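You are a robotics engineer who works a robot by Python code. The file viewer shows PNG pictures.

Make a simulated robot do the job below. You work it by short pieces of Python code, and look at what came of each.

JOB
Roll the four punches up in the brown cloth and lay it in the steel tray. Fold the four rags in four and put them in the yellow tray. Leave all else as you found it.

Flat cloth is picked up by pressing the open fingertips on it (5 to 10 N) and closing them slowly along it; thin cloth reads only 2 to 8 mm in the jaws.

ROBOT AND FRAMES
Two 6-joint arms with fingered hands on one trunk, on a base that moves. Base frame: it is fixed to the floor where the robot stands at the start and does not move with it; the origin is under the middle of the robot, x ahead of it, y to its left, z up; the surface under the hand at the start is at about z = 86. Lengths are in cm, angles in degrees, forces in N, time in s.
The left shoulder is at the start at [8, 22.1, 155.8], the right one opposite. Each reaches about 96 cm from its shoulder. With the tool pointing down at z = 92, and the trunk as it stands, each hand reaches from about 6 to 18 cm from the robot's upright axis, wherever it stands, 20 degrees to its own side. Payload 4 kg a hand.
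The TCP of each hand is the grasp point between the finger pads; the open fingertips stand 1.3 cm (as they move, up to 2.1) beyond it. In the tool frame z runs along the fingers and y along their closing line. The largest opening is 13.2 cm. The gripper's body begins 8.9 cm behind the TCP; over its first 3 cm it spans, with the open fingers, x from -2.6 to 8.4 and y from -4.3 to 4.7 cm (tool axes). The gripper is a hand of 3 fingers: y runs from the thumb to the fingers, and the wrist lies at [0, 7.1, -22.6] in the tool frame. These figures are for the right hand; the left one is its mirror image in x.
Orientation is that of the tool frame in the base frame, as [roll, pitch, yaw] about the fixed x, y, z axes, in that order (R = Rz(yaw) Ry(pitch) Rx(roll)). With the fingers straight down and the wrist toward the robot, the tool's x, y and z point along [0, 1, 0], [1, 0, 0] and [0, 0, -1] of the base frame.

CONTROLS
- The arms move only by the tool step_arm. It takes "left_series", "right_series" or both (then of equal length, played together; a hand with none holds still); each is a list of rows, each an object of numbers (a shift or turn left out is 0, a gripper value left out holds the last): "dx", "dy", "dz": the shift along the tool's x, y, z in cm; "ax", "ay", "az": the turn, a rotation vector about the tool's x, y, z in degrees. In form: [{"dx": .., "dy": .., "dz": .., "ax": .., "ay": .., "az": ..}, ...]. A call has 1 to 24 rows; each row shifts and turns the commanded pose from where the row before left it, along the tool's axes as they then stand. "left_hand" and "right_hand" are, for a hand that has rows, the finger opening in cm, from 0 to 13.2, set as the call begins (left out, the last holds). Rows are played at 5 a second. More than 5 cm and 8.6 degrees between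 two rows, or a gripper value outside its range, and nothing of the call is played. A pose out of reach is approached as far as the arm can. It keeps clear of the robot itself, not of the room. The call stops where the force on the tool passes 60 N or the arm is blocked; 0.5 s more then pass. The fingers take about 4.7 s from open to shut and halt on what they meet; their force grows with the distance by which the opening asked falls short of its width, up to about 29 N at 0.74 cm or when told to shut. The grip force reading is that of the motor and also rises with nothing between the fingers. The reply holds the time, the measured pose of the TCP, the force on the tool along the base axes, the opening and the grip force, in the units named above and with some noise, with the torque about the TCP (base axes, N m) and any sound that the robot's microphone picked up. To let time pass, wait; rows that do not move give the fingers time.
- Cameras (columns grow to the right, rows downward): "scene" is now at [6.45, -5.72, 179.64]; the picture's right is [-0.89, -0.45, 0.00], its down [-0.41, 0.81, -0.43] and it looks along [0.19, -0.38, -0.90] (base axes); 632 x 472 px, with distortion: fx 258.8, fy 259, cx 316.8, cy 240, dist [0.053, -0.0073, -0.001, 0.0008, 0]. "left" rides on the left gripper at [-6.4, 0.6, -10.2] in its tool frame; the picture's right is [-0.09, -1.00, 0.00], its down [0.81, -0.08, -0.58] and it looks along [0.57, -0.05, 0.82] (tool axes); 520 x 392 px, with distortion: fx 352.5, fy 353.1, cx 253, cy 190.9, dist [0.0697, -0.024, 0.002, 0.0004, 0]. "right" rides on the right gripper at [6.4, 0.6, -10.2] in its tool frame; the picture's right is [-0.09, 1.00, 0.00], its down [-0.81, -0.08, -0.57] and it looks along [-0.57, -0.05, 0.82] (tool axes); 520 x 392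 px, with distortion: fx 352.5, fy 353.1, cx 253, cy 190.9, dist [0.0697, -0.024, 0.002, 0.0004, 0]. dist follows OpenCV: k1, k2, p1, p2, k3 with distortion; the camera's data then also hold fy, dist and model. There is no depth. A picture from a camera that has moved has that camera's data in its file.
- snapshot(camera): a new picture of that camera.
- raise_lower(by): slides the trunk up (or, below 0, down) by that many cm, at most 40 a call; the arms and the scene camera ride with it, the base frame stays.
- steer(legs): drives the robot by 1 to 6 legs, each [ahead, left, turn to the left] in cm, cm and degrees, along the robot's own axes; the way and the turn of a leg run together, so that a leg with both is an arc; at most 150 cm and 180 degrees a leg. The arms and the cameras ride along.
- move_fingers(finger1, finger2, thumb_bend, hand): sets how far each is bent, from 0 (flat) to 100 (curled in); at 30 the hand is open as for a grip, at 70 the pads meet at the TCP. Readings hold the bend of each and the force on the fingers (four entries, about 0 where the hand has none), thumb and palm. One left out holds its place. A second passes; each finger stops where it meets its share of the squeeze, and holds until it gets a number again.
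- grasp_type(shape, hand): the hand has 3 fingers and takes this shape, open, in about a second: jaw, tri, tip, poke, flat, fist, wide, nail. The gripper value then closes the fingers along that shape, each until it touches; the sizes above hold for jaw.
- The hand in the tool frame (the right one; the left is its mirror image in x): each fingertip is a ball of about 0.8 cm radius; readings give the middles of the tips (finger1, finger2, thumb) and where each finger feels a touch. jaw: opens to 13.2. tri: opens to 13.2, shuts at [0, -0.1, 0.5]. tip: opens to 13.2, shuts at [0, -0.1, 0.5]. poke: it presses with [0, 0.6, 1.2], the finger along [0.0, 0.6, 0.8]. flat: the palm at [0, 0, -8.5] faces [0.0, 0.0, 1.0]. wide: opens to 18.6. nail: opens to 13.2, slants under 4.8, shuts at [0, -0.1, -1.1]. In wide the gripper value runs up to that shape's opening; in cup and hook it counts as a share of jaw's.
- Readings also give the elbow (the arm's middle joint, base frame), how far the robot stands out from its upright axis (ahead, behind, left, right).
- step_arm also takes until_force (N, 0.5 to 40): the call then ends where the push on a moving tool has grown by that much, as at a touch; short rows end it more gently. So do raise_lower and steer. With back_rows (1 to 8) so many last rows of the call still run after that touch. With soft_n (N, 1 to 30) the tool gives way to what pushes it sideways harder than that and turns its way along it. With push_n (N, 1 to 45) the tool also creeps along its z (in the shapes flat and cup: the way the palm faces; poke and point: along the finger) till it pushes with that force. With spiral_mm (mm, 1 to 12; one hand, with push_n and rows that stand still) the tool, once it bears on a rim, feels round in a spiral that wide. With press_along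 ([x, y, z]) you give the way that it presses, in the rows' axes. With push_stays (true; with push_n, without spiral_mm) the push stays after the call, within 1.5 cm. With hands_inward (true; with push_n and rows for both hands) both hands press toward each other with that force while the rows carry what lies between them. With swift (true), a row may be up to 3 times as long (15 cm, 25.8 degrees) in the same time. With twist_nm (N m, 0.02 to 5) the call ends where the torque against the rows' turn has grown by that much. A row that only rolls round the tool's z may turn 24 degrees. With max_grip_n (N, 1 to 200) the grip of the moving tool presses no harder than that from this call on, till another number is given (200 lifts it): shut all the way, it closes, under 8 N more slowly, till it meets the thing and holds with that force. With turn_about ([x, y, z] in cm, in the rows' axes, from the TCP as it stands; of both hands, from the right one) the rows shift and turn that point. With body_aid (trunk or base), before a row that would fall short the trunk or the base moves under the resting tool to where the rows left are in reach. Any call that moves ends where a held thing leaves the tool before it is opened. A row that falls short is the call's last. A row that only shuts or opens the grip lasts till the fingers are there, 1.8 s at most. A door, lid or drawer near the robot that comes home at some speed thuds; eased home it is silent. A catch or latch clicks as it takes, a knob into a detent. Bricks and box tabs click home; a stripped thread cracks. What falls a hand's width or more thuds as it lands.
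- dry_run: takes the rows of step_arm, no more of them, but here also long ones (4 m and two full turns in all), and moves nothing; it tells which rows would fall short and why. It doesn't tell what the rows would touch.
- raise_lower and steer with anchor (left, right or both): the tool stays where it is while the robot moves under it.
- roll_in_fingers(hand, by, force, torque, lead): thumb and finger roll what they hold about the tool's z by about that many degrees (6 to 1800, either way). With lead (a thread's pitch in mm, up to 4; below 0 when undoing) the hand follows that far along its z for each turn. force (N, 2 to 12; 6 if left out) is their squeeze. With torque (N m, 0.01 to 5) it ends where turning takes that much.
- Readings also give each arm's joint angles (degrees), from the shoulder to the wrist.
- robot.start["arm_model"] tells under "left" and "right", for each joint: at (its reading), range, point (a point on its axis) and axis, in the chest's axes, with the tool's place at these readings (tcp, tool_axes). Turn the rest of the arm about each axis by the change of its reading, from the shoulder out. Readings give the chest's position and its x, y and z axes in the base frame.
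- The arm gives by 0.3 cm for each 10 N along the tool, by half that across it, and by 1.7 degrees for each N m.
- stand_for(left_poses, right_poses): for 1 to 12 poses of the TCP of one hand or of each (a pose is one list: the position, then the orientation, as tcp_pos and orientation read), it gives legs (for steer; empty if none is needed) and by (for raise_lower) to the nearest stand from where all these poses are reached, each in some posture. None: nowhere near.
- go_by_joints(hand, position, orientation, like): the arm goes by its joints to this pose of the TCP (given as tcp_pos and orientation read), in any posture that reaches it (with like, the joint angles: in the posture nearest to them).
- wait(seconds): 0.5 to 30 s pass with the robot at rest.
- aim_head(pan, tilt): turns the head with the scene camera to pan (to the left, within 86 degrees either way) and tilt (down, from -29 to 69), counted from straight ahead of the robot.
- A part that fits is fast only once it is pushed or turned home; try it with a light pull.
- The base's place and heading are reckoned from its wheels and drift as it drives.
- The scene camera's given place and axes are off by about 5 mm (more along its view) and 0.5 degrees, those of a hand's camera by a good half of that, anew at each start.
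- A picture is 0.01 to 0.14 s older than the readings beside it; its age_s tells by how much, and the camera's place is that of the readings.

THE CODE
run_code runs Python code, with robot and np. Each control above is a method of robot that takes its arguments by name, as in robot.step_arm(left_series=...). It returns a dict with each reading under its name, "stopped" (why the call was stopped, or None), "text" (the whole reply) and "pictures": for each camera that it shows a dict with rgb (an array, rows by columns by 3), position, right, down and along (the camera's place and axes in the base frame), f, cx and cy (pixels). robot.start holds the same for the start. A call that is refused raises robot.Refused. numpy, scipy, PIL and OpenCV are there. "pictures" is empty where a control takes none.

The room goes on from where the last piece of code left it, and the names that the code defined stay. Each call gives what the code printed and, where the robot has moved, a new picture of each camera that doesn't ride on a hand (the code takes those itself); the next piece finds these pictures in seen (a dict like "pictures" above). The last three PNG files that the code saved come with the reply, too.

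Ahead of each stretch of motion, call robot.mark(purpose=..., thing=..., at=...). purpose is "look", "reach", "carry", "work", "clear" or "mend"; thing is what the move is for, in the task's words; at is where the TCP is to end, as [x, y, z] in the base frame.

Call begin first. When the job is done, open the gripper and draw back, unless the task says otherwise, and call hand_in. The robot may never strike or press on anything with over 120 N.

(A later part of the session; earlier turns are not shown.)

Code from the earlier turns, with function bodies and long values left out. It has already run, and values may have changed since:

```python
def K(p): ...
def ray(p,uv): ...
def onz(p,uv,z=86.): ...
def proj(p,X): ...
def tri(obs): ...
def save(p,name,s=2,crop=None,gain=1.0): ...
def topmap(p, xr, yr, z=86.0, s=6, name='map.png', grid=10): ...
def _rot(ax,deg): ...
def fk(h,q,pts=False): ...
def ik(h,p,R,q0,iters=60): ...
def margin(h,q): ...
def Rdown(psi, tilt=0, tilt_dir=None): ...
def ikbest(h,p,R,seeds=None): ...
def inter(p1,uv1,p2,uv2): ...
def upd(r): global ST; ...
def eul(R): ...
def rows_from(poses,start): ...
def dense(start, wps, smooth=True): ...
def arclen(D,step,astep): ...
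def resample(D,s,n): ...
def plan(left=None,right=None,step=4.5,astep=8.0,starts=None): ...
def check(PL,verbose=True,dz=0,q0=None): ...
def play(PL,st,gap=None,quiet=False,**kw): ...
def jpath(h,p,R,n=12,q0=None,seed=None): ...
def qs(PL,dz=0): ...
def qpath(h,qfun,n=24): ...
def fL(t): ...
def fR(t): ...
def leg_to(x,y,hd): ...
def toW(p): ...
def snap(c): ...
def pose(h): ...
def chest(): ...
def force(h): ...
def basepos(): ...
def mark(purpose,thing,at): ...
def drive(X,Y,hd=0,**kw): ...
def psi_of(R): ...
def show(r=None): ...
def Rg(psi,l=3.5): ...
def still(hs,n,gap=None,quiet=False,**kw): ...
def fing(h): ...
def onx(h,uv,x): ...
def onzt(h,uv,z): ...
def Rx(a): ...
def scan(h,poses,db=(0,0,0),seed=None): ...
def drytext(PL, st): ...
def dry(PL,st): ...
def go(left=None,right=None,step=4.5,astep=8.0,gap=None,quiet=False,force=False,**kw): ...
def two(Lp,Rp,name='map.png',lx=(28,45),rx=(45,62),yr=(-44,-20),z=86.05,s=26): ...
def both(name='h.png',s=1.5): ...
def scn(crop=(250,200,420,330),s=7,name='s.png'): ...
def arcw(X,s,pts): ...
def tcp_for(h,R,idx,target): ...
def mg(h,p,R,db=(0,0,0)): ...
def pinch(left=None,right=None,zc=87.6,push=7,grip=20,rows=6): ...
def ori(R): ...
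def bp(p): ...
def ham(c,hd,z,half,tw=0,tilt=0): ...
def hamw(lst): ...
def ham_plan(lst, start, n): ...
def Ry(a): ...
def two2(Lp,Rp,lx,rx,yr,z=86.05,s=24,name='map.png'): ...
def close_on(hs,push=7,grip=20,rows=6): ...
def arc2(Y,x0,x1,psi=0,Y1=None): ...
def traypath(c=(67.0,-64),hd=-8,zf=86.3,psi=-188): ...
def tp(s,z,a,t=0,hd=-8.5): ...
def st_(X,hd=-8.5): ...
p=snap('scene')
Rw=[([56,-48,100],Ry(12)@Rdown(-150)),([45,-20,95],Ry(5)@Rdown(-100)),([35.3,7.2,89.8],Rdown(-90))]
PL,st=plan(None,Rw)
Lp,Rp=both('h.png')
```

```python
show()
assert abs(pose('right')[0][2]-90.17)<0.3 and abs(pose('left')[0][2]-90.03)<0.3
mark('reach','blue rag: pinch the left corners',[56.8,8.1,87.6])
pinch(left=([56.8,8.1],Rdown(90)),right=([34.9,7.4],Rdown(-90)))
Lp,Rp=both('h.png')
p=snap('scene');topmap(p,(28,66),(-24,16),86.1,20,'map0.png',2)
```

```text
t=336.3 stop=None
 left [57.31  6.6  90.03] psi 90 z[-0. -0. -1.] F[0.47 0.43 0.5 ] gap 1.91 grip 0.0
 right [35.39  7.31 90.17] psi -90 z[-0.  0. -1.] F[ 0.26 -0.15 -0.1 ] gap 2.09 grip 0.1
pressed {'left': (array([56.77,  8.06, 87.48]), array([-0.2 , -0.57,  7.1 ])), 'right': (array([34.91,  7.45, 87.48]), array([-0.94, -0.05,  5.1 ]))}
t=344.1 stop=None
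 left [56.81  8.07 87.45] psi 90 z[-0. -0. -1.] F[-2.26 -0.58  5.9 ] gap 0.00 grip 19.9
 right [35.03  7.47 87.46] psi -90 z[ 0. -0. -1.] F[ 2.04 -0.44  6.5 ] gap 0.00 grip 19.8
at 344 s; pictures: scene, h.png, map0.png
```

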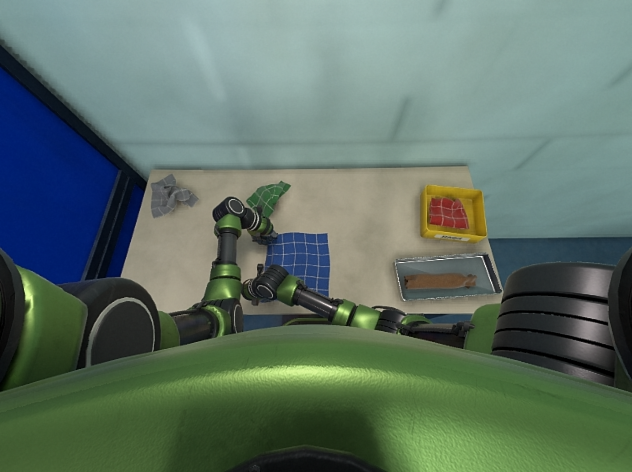

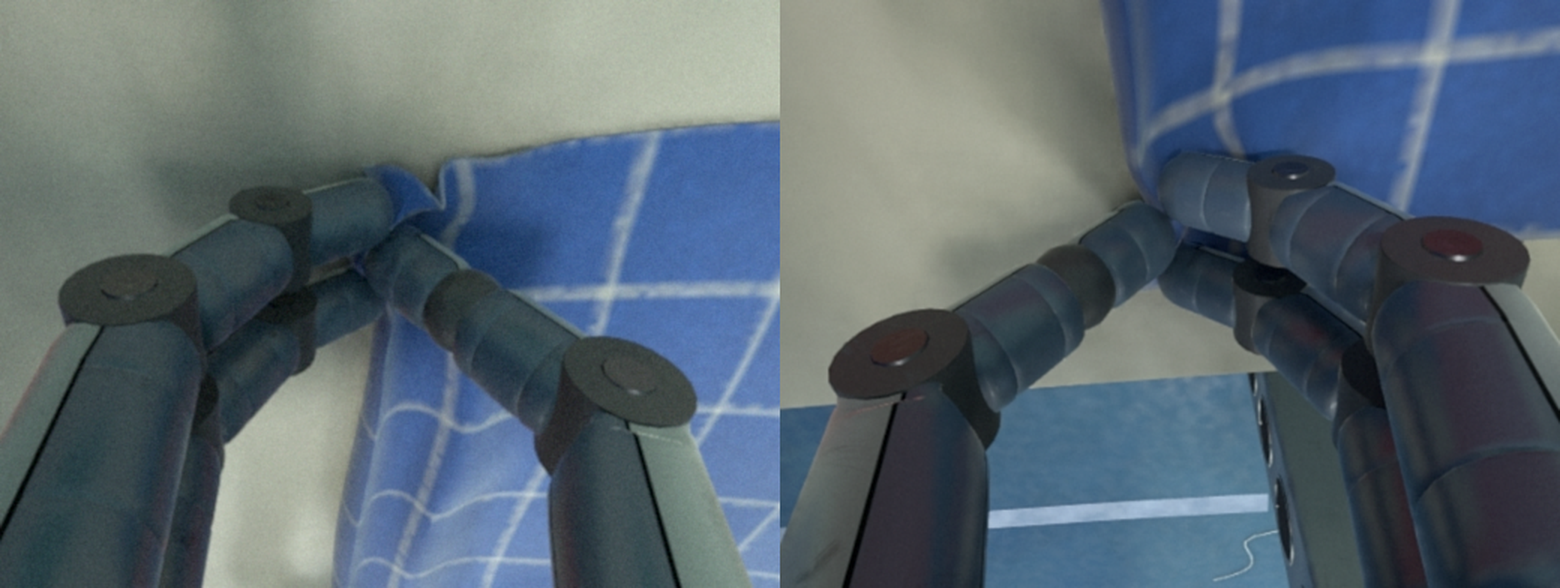

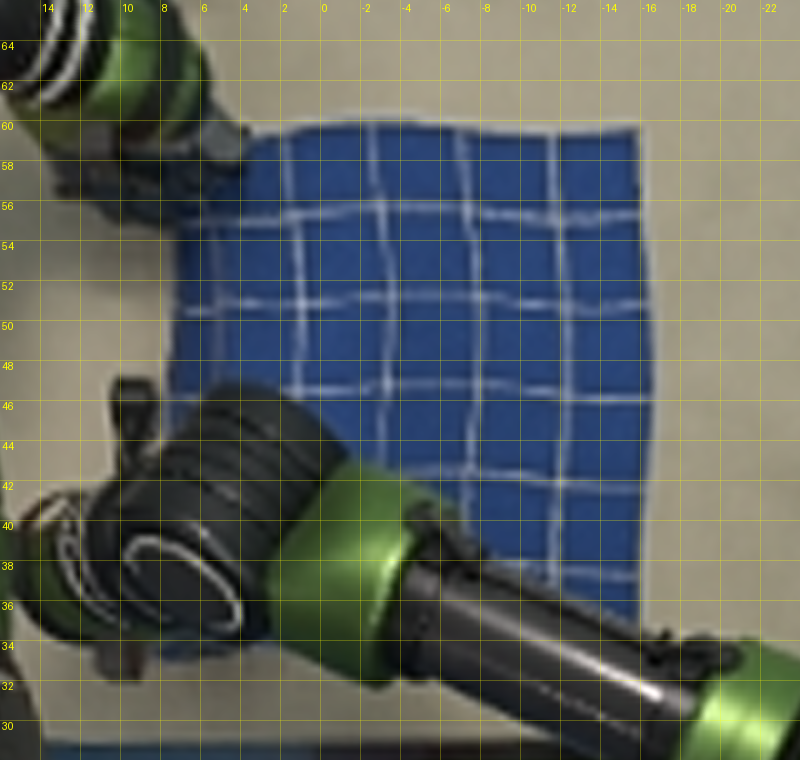

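```python
def fold1(pl,pr,el,er,zend=88.45):
    prof=[(0.02,90.3,0),(0.12,93.5,4),(0.3,95.8,10),(0.52,96.5,16),(0.735,95.3,22),(0.9,92.6,27),(0.975,90.1,30),(1,zend,30)]
    out=[]
    for p0,e,ps in((pl,el,90),(pr,er,-90)):
        out.append([([p0[0]+(e[0]-p0[0])*u,p0[1]+(e[1]-p0[1])*u,z+(0.3 if u<1 else 0.3)],Rx(a)@Rdown(ps)) for u,z,a in prof])
    return out
FL,FR=fold1(pose('left')[0],pose('right')[0],(57.55,-13.2),(35.7,-13.4))
PL,st=plan(FL,FR,1.8,4);check(PL);print(drytext(PL,st))
```

```text
left rows 17 min margin 22 err 0.00 maxjump 6 end q [-36.  20.   0.  60.   8. -74. 124.]
right rows 17 min margin 27 err 0.00 maxjump 7 end q [-10. -25.   0.  94.  74. -75.  73.]
every row is in reach
at 344 s; pictures: scene
```

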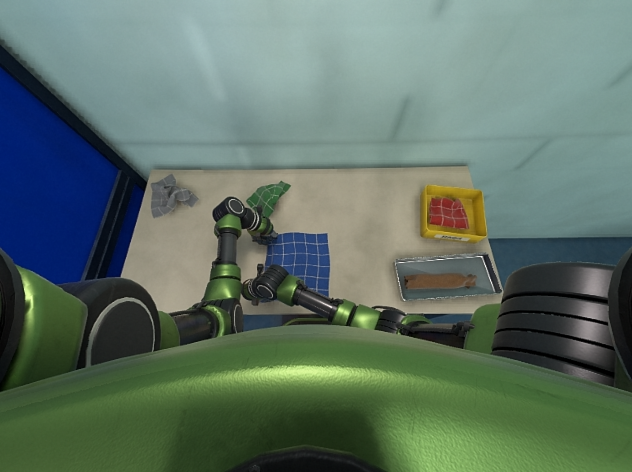

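```python
mark('work','blue rag: first fold',FL[-1][0])
play(PL,st)
Lp,Rp=both('h.png')
two2(Lp,Rp,(50,62),(30,42),(-20,-4),86.2,40)
```

```text
t=348.1 stop=None
 left [ 57.49 -13.25  88.46] psi 90 z[-0.01  0.5  -0.86] F[-2.59  0.07 -0.5 ] gap 0.00 grip 20.3
 right [ 35.7  -13.57  88.47] psi -90 z[ 0.    0.5  -0.86] F[3.97 0.77 0.  ] gap 0.00 grip 20.1
at 348 s; pictures: scene, h.png, map.png
```

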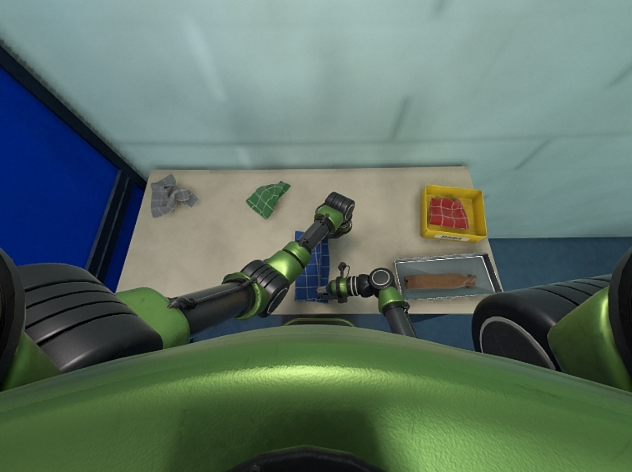

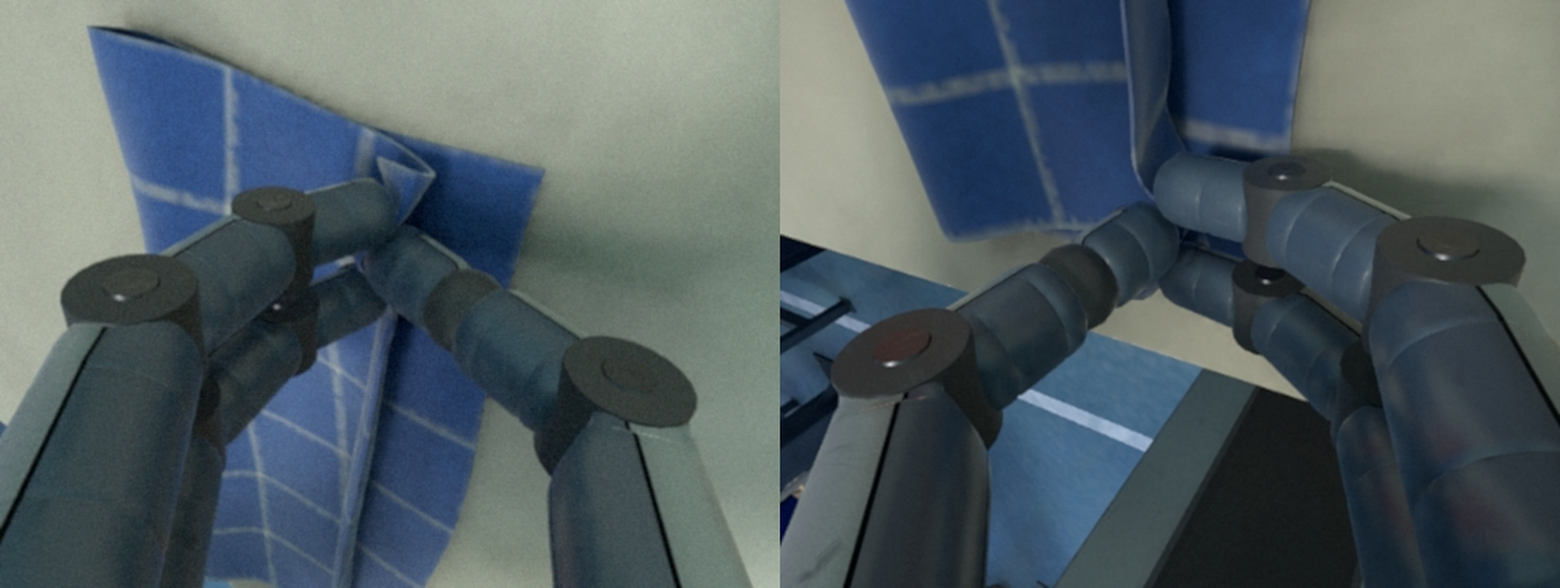

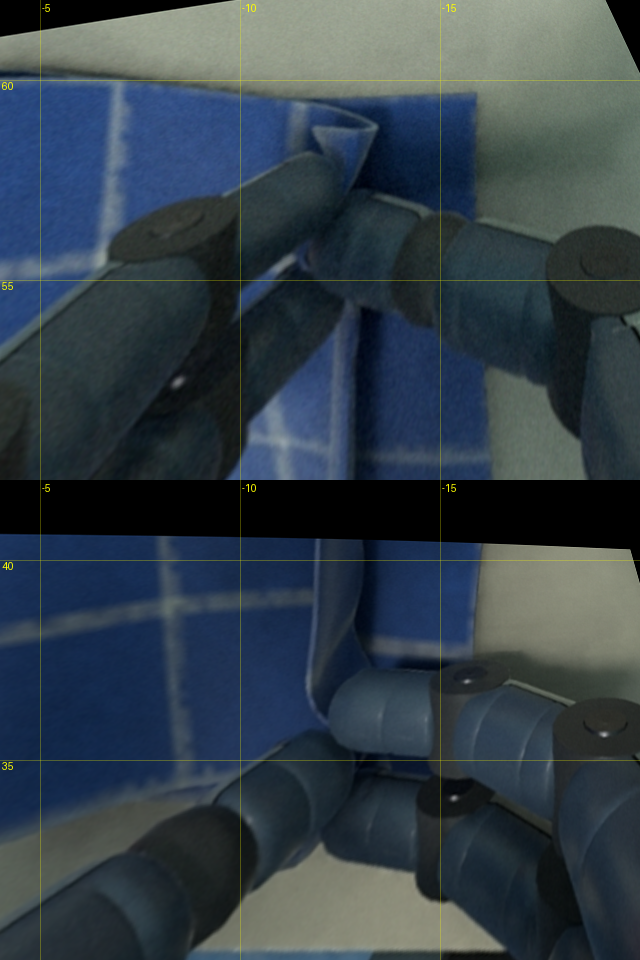

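```python
mark('work','blue rag: let go and stroke the hem flat',[57.6,-18,87.9])
go(left=[([57.55,-12.9,88.5],Rdown(90))],right=[([35.6,-13.1,88.5],Rdown(-90))],gap={'left':3.4,'right':3.4},max_grip_n=15,astep=4.5)
Lp,Rp=both('h.png')
two2(Lp,Rp,(50,62),(30,42),(-20,-4),86.2,40)
```

```text
t=350.4 stop=None
 left [ 57.71 -12.91  88.49] psi 90 z[ 0.  0. -1.] F[-0.28 -0.3  -0.3 ] gap 3.39 grip 0.0
 right [ 35.48 -13.09  88.47] psi -90 z[-0. -0. -1.] F[-0.18 -0.13 -0.1 ] gap 3.51 grip 0.1
at 350 s; pictures: scene, h.png, map.png
```

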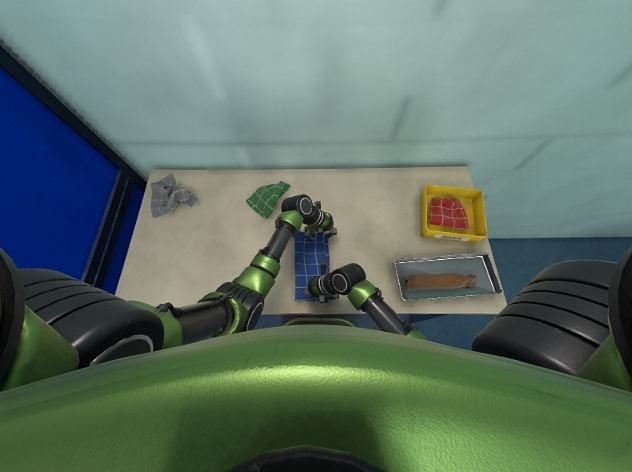

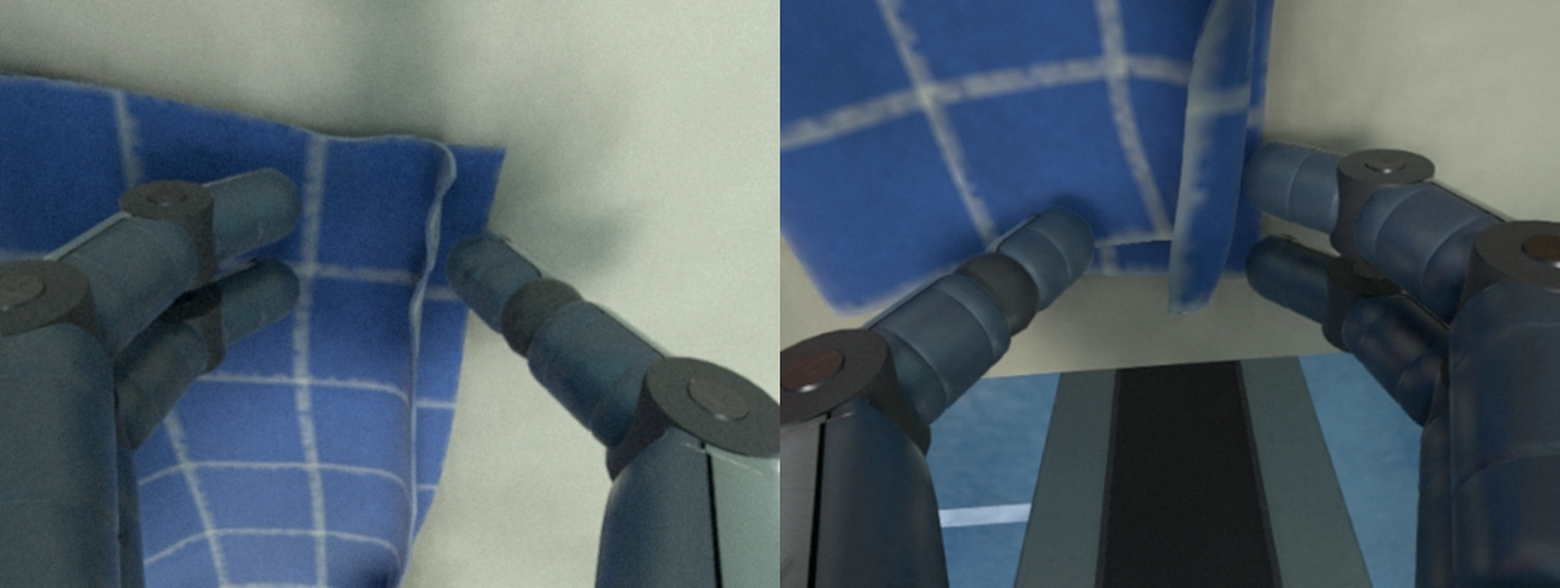

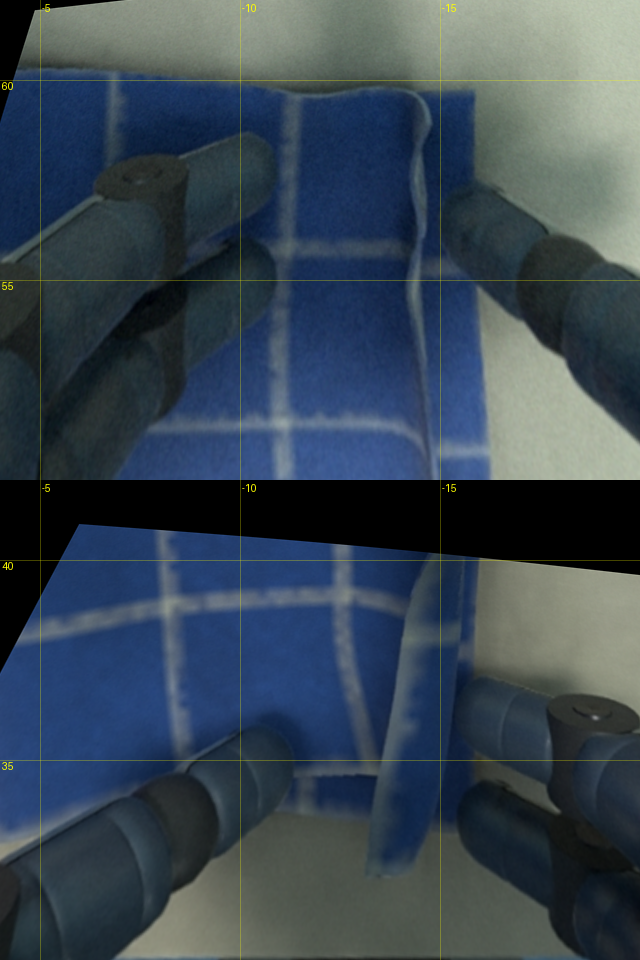

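```python
go(left=[([57.7,-13.3,87.9],None),([57.7,-18.2,87.85],None),([57.7,-19.0,88.6],None),([57.5,-19,90.5],None)],
   right=[([35.4,-13.5,87.9],None),([35.4,-18.8,87.85],None),([35.4,-19.6,88.6],None),([35.6,-20,90.5],None)],step=1.0,quiet=True)
Lp,Rp=both('h.png')
mark('reach','blue rag: far edge for the second fold',[58.3,-9.2,89.6])
go(left=[([57.8,-13.5,91.3],Rdown(35)),([58.3,-9.2,89.6],Rdown(0))],right=[([42,-30,93],Rdown(-90))],gap={'left':2.0,'right':3.0})
L=snap('left')
topmap(L,(48,66),(-19,1),86.15,40,'map.png',1)
p=snap('scene');topmap(p,(28,66),(-24,6),86.1,20,'map0.png',2)
```

```text
t=357.2 stop=None
 left [58.39 -9.22 89.58] psi -0 z[-0.01  0.   -1.  ] F[-5.26  4.74  5.6 ] gap 2.15 grip 0.1
 right [ 41.92 -29.96  92.98] psi -90 z[-0. -0. -1.] F[ 0.17 -0.1  -0.3 ] gap 2.96 grip 0.0
at 357 s; pictures: scene, h.png, map.png, map0.png
```

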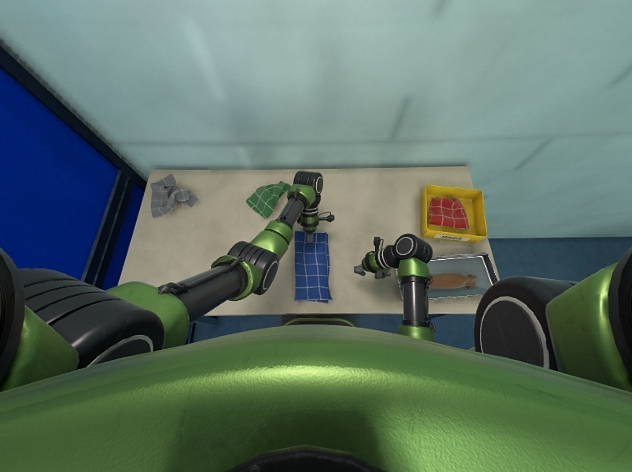

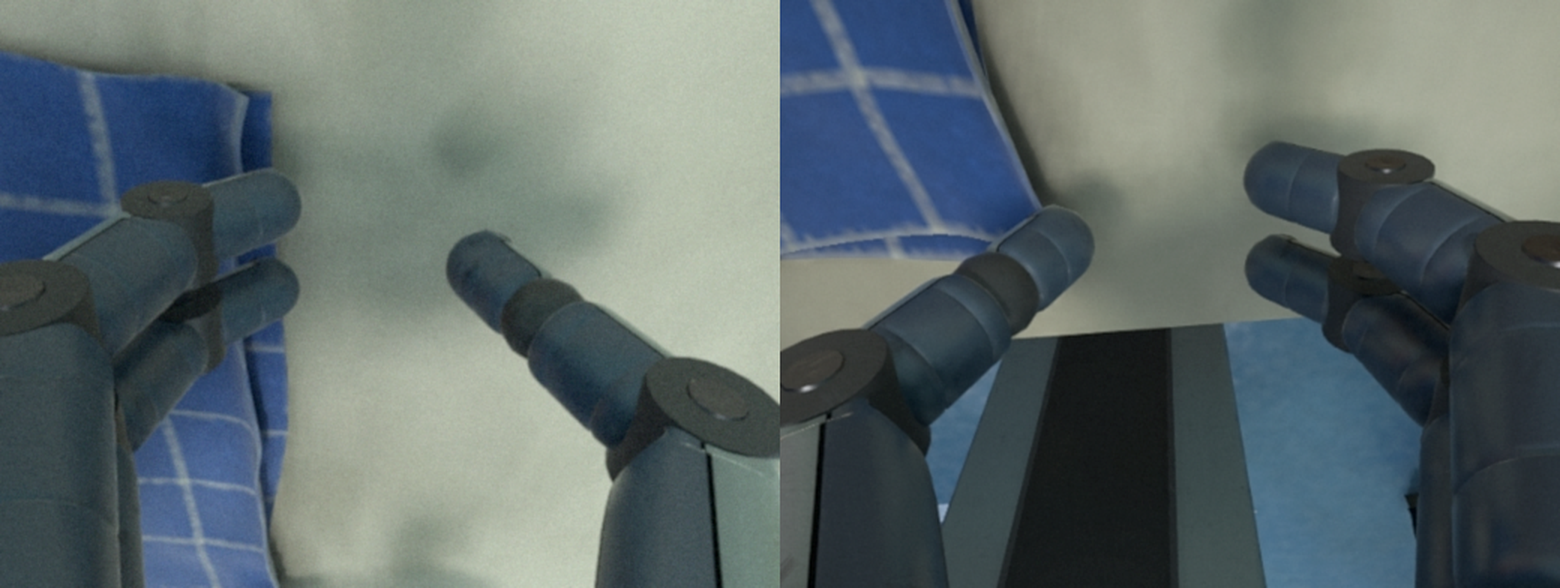

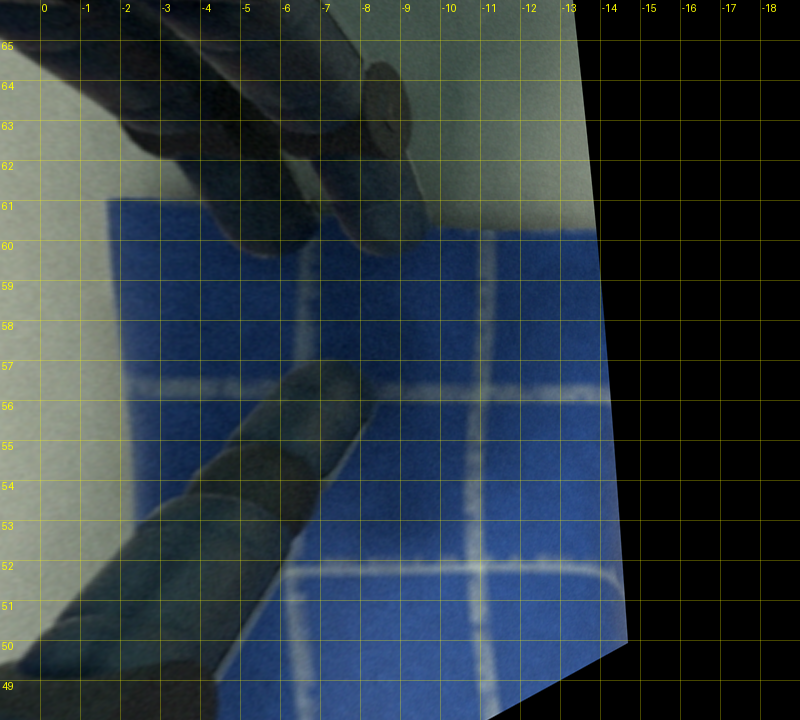

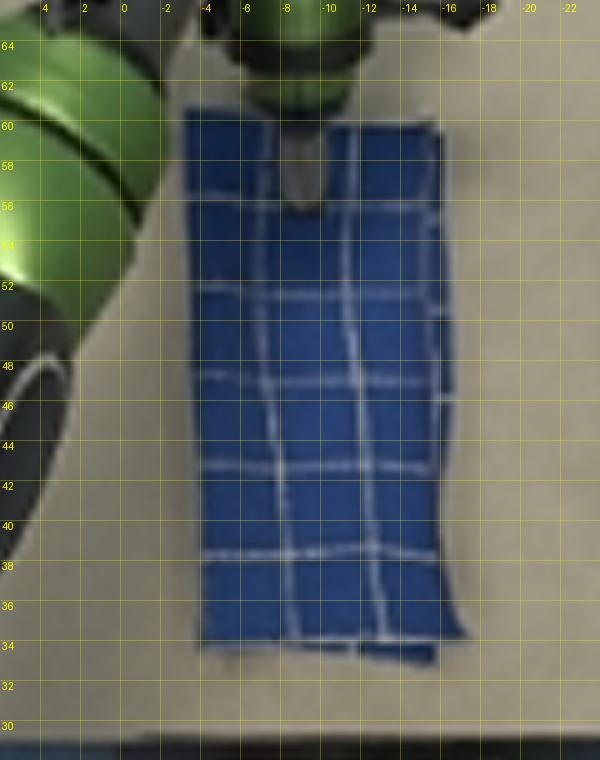

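```python
mark('reach','blue rag: pinch the far edge',[58.75,-9.2,87.6])
pinch(left=([58.75,-9.2],Rdown(0)))
p=snap('scene');topmap(p,(28,66),(-24,6),86.1,20,'map0.png',2)
def arc2(p0,e,psi=0):
    pts=[(0.02,90.3,7),(0.115,93.6,16),(0.29,96.2,24),(0.52,97.0,29),(0.735,95.8,32),(0.92,92.8,35),(0.985,90.4,35),(1,89.0,35)]
    return [([p0[0]+(e[0]-p0[0])*u,p0[1]+(e[1]-p0[1])*u,z],Ry(a)@Rdown(psi)) for u,z,a in pts]
A=arc2(pose('left')[0],(37.2,-9.6))
PL,st=plan(A,None,1.8,4);check(PL);print(drytext(PL,st))
L=snap('left');save(L,'h.png',2,gain=1.2)
```

```text
pressed {'left': (array([58.71, -9.16, 87.53]), array([0.17, 0.93, 5.6 ]))}
t=364.3 stop=None
 left [58.86 -9.19 87.48] psi -0 z[-0.   -0.01 -1.  ] F[0.55 0.38 6.7 ] gap 0.03 grip 19.9
 right [ 41.9  -29.96  92.98] psi -90 z[-0. -0. -1.] F[ 0.09 -0.05 -0.3 ] gap 2.96 grip 0.1
left rows 18 min margin 1 err 0.01 maxjump 10 end q [-58. -21.   0. 104.   4. -86.  58.]
every row is in reach
at 364 s; pictures: scene, map0.png, h.png
```

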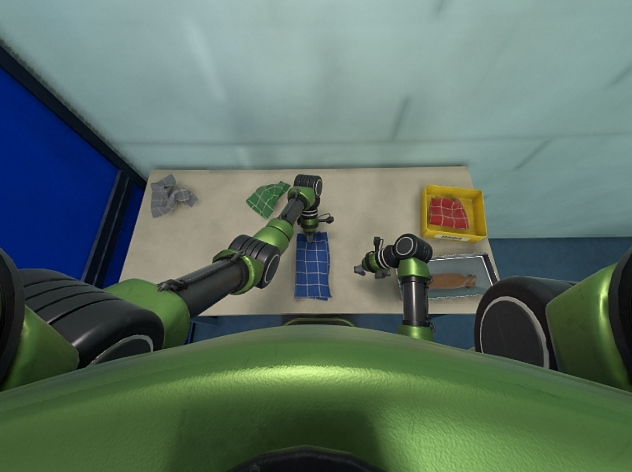

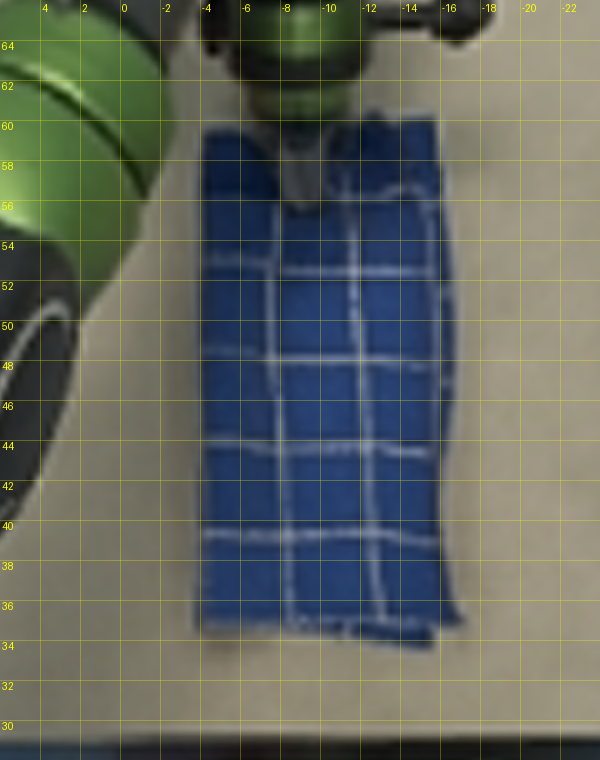

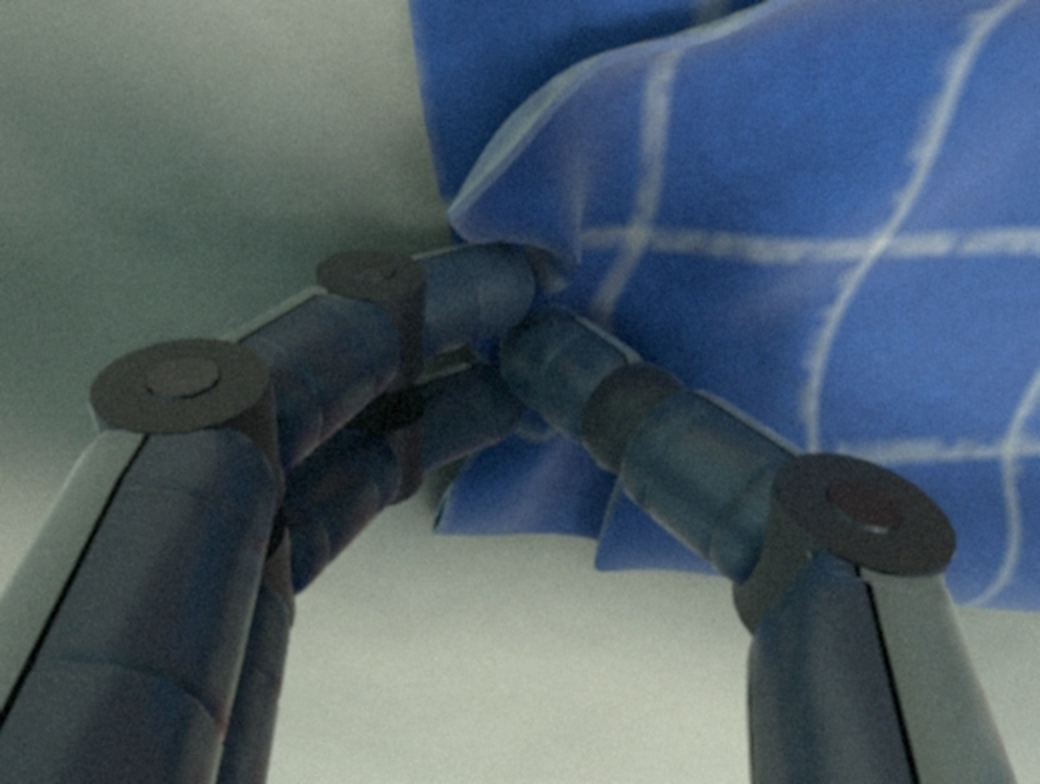

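```python
mark('work','blue rag: second fold',A[-1][0])
go(left=A[:2],step=1.8,astep=4)
L=snap('left');save(L,'h.png',2,gain=1.2)
scn((270,205,370,315),8)
```

```text
t=366.0 stop=None
 left [56.23 -9.23 93.37] psi 0 z[ 0.27  0.   -0.96] F[ 0.24  0.44 -0.8 ] gap 0.00 grip 20.1
 right [ 41.93 -29.94  92.97] psi -90 z[-0. -0. -1.] F[ 0.02 -0.58  0.  ] gap 2.96 grip 0.0
at 366 s; pictures: scene, h.png, s.png
```

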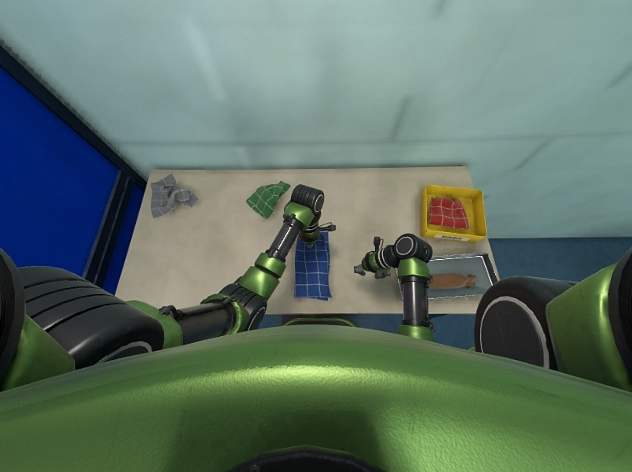

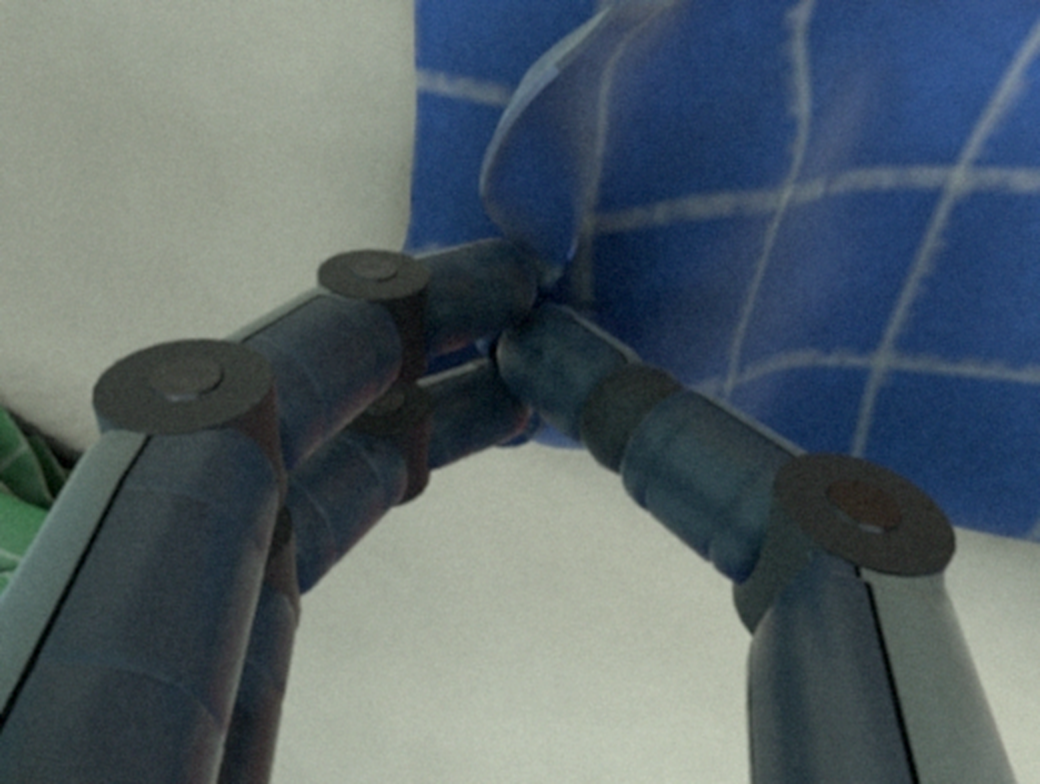

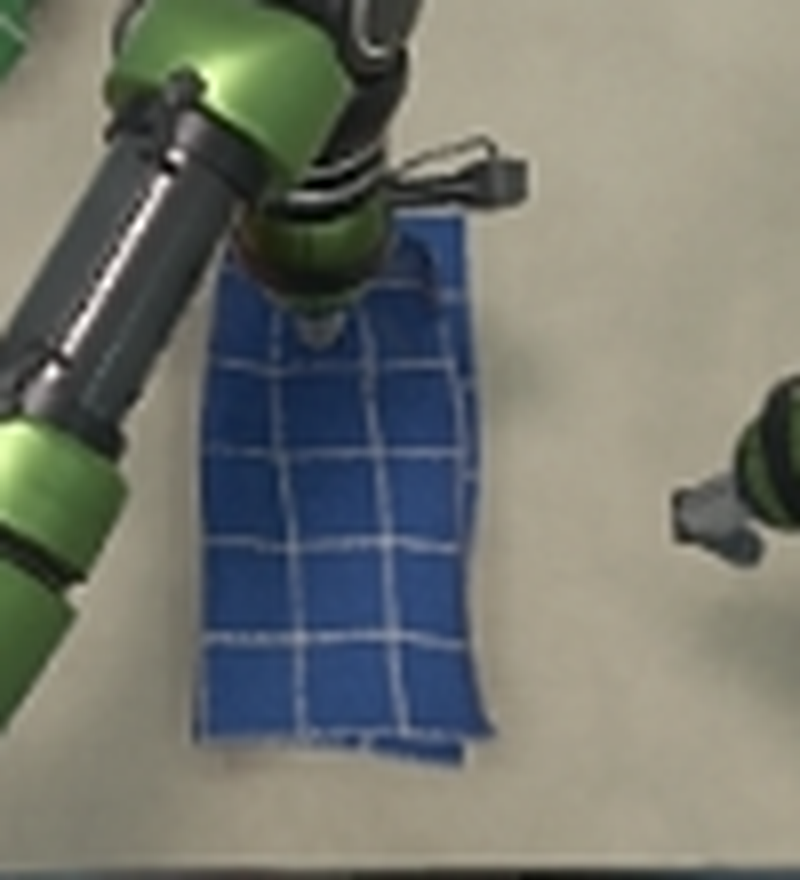

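```python
topmap(L,(48,68),(-19,1),86.05,40,'map.png',1)
p=snap('scene');topmap(p,(28,66),(-24,6),86.1,20,'map0.png',2)
```

```text
at 366 s; pictures: map.png, map0.png
```

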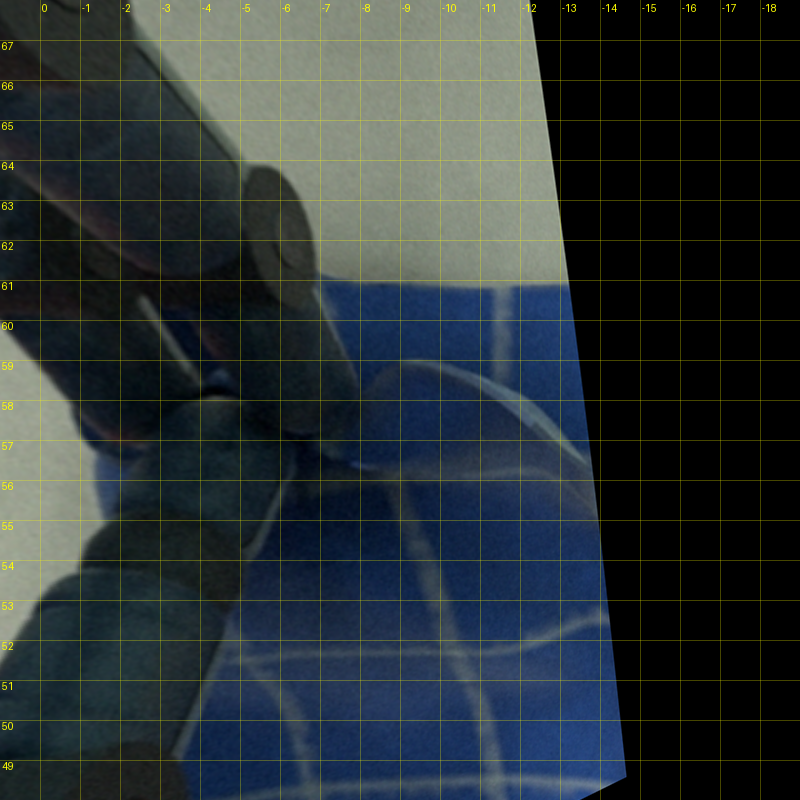

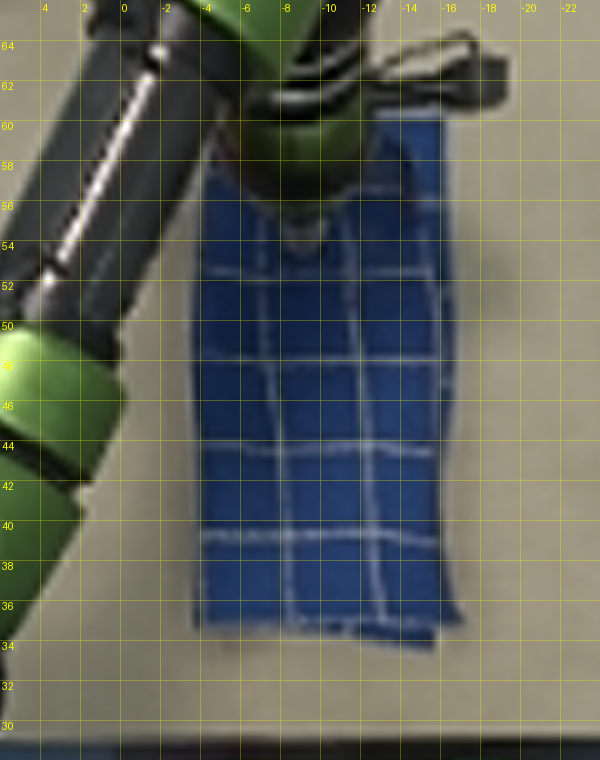

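```python
mark('mend','blue rag: pinch both layers anew',[58.0,-9.3,87.6])
go(left=[([58.4,-9.2,90.5],Ry(7)@Rdown(0)),([58.8,-9.25,88.5],Rdown(0))],step=1.8,astep=4,quiet=True)
go(left=[([58.0,-9.3,88.3],Rdown(0))],step=0.2,gap={'left':2.7},max_grip_n=15)
L=snap('left');save(L,'h.png',2,gain=1.3)
topmap(L,(48,68),(-19,1),86.15,40,'map.png',1)
```

```text
t=368.8 stop=None
 left [58.04 -9.27 88.32] psi 0 z[ 0. -0. -1.] F[ 0.16  0.71 -0.7 ] gap 2.81 grip 0.1
 right [ 41.9  -29.95  92.97] psi -90 z[-0. -0. -1.] F[ 0.31 -0.06 -0.1 ] gap 2.96 grip 0.1
at 369 s; pictures: scene, h.png, map.png
```

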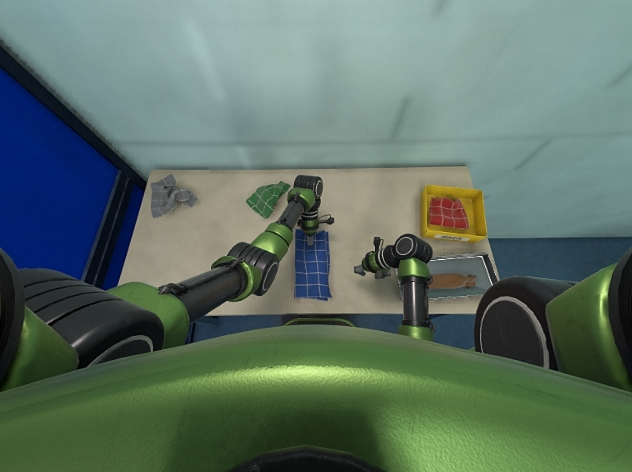

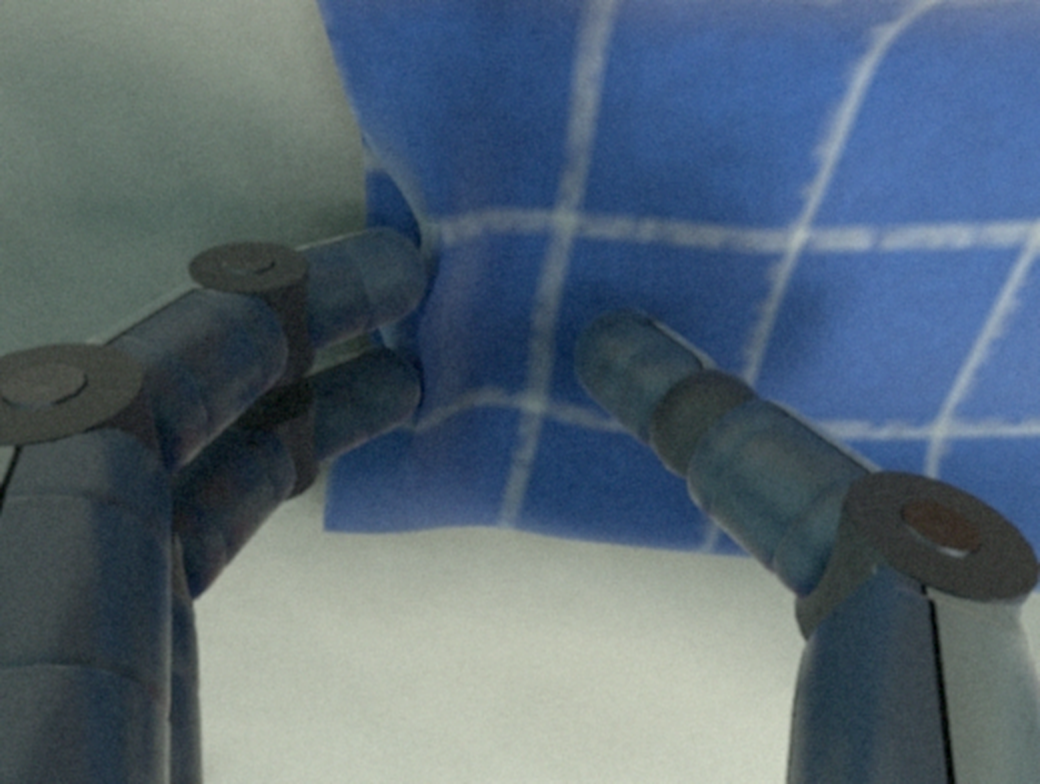

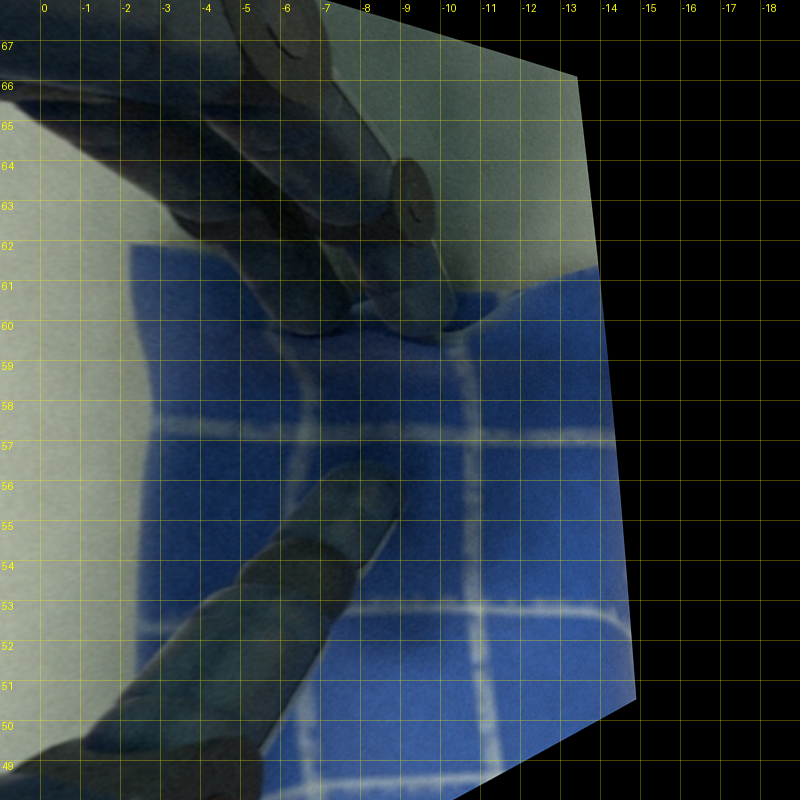

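```python
go(left=[([57.7,-9.3,87.9],Rdown(0)),([57.7,-9.3,86.9],Rdown(0))],step=0.25,until_force=3,quiet=True)
close_on(['left'],rows=7)
L0=snap('left')
p=snap('scene');topmap(p,(28,66),(-24,6),86.1,20,'map0.png',2)
A=arc2(pose('left')[0],(39.2,-9.6))
mark('work','blue rag: second fold',A[-1][0])
A[1]=(list(np.array(A[1][0])-[0,0,0.5]),A[1][1])
go(left=A[:2],step=1.8,astep=4)
L=snap('left');save(np.hstack([L0['rgb'],L['rgb']]),'h.png',1.5,gain=1.3)
scn((270,205,370,315),8)
```

```text
pressed {'left': (array([57.75, -9.28, 87.58]), array([ 0.96, -0.53,  5.2 ]), [0.1, 0.0, 0.0, 0.1, 0.0, 0.0])}
t=375.2 stop=None
 left [57.77 -9.34 87.62] psi -0 z[-0.  0. -1.] F[ 0.34 -0.42  6.7 ] gap 0.00 grip 20.0
 right [ 41.89 -29.95  92.98] psi -90 z[-0. -0. -1.] F[-0.18 -0.13 -0.2 ] gap 2.96 grip 0.0
t=377.0 stop=None
 left [55.55 -9.27 92.83] psi -0 z[ 0.27 -0.   -0.96] F[ 0.   0.  -0.4] gap 0.00 grip 19.6
 right [ 41.93 -29.94  92.97] psi -90 z[-0. -0. -1.] F[-0.23 -0.21 -0.1 ] gap 2.96 grip 0.1
at 378 s; pictures: scene, map0.png, h.png, s.png
```

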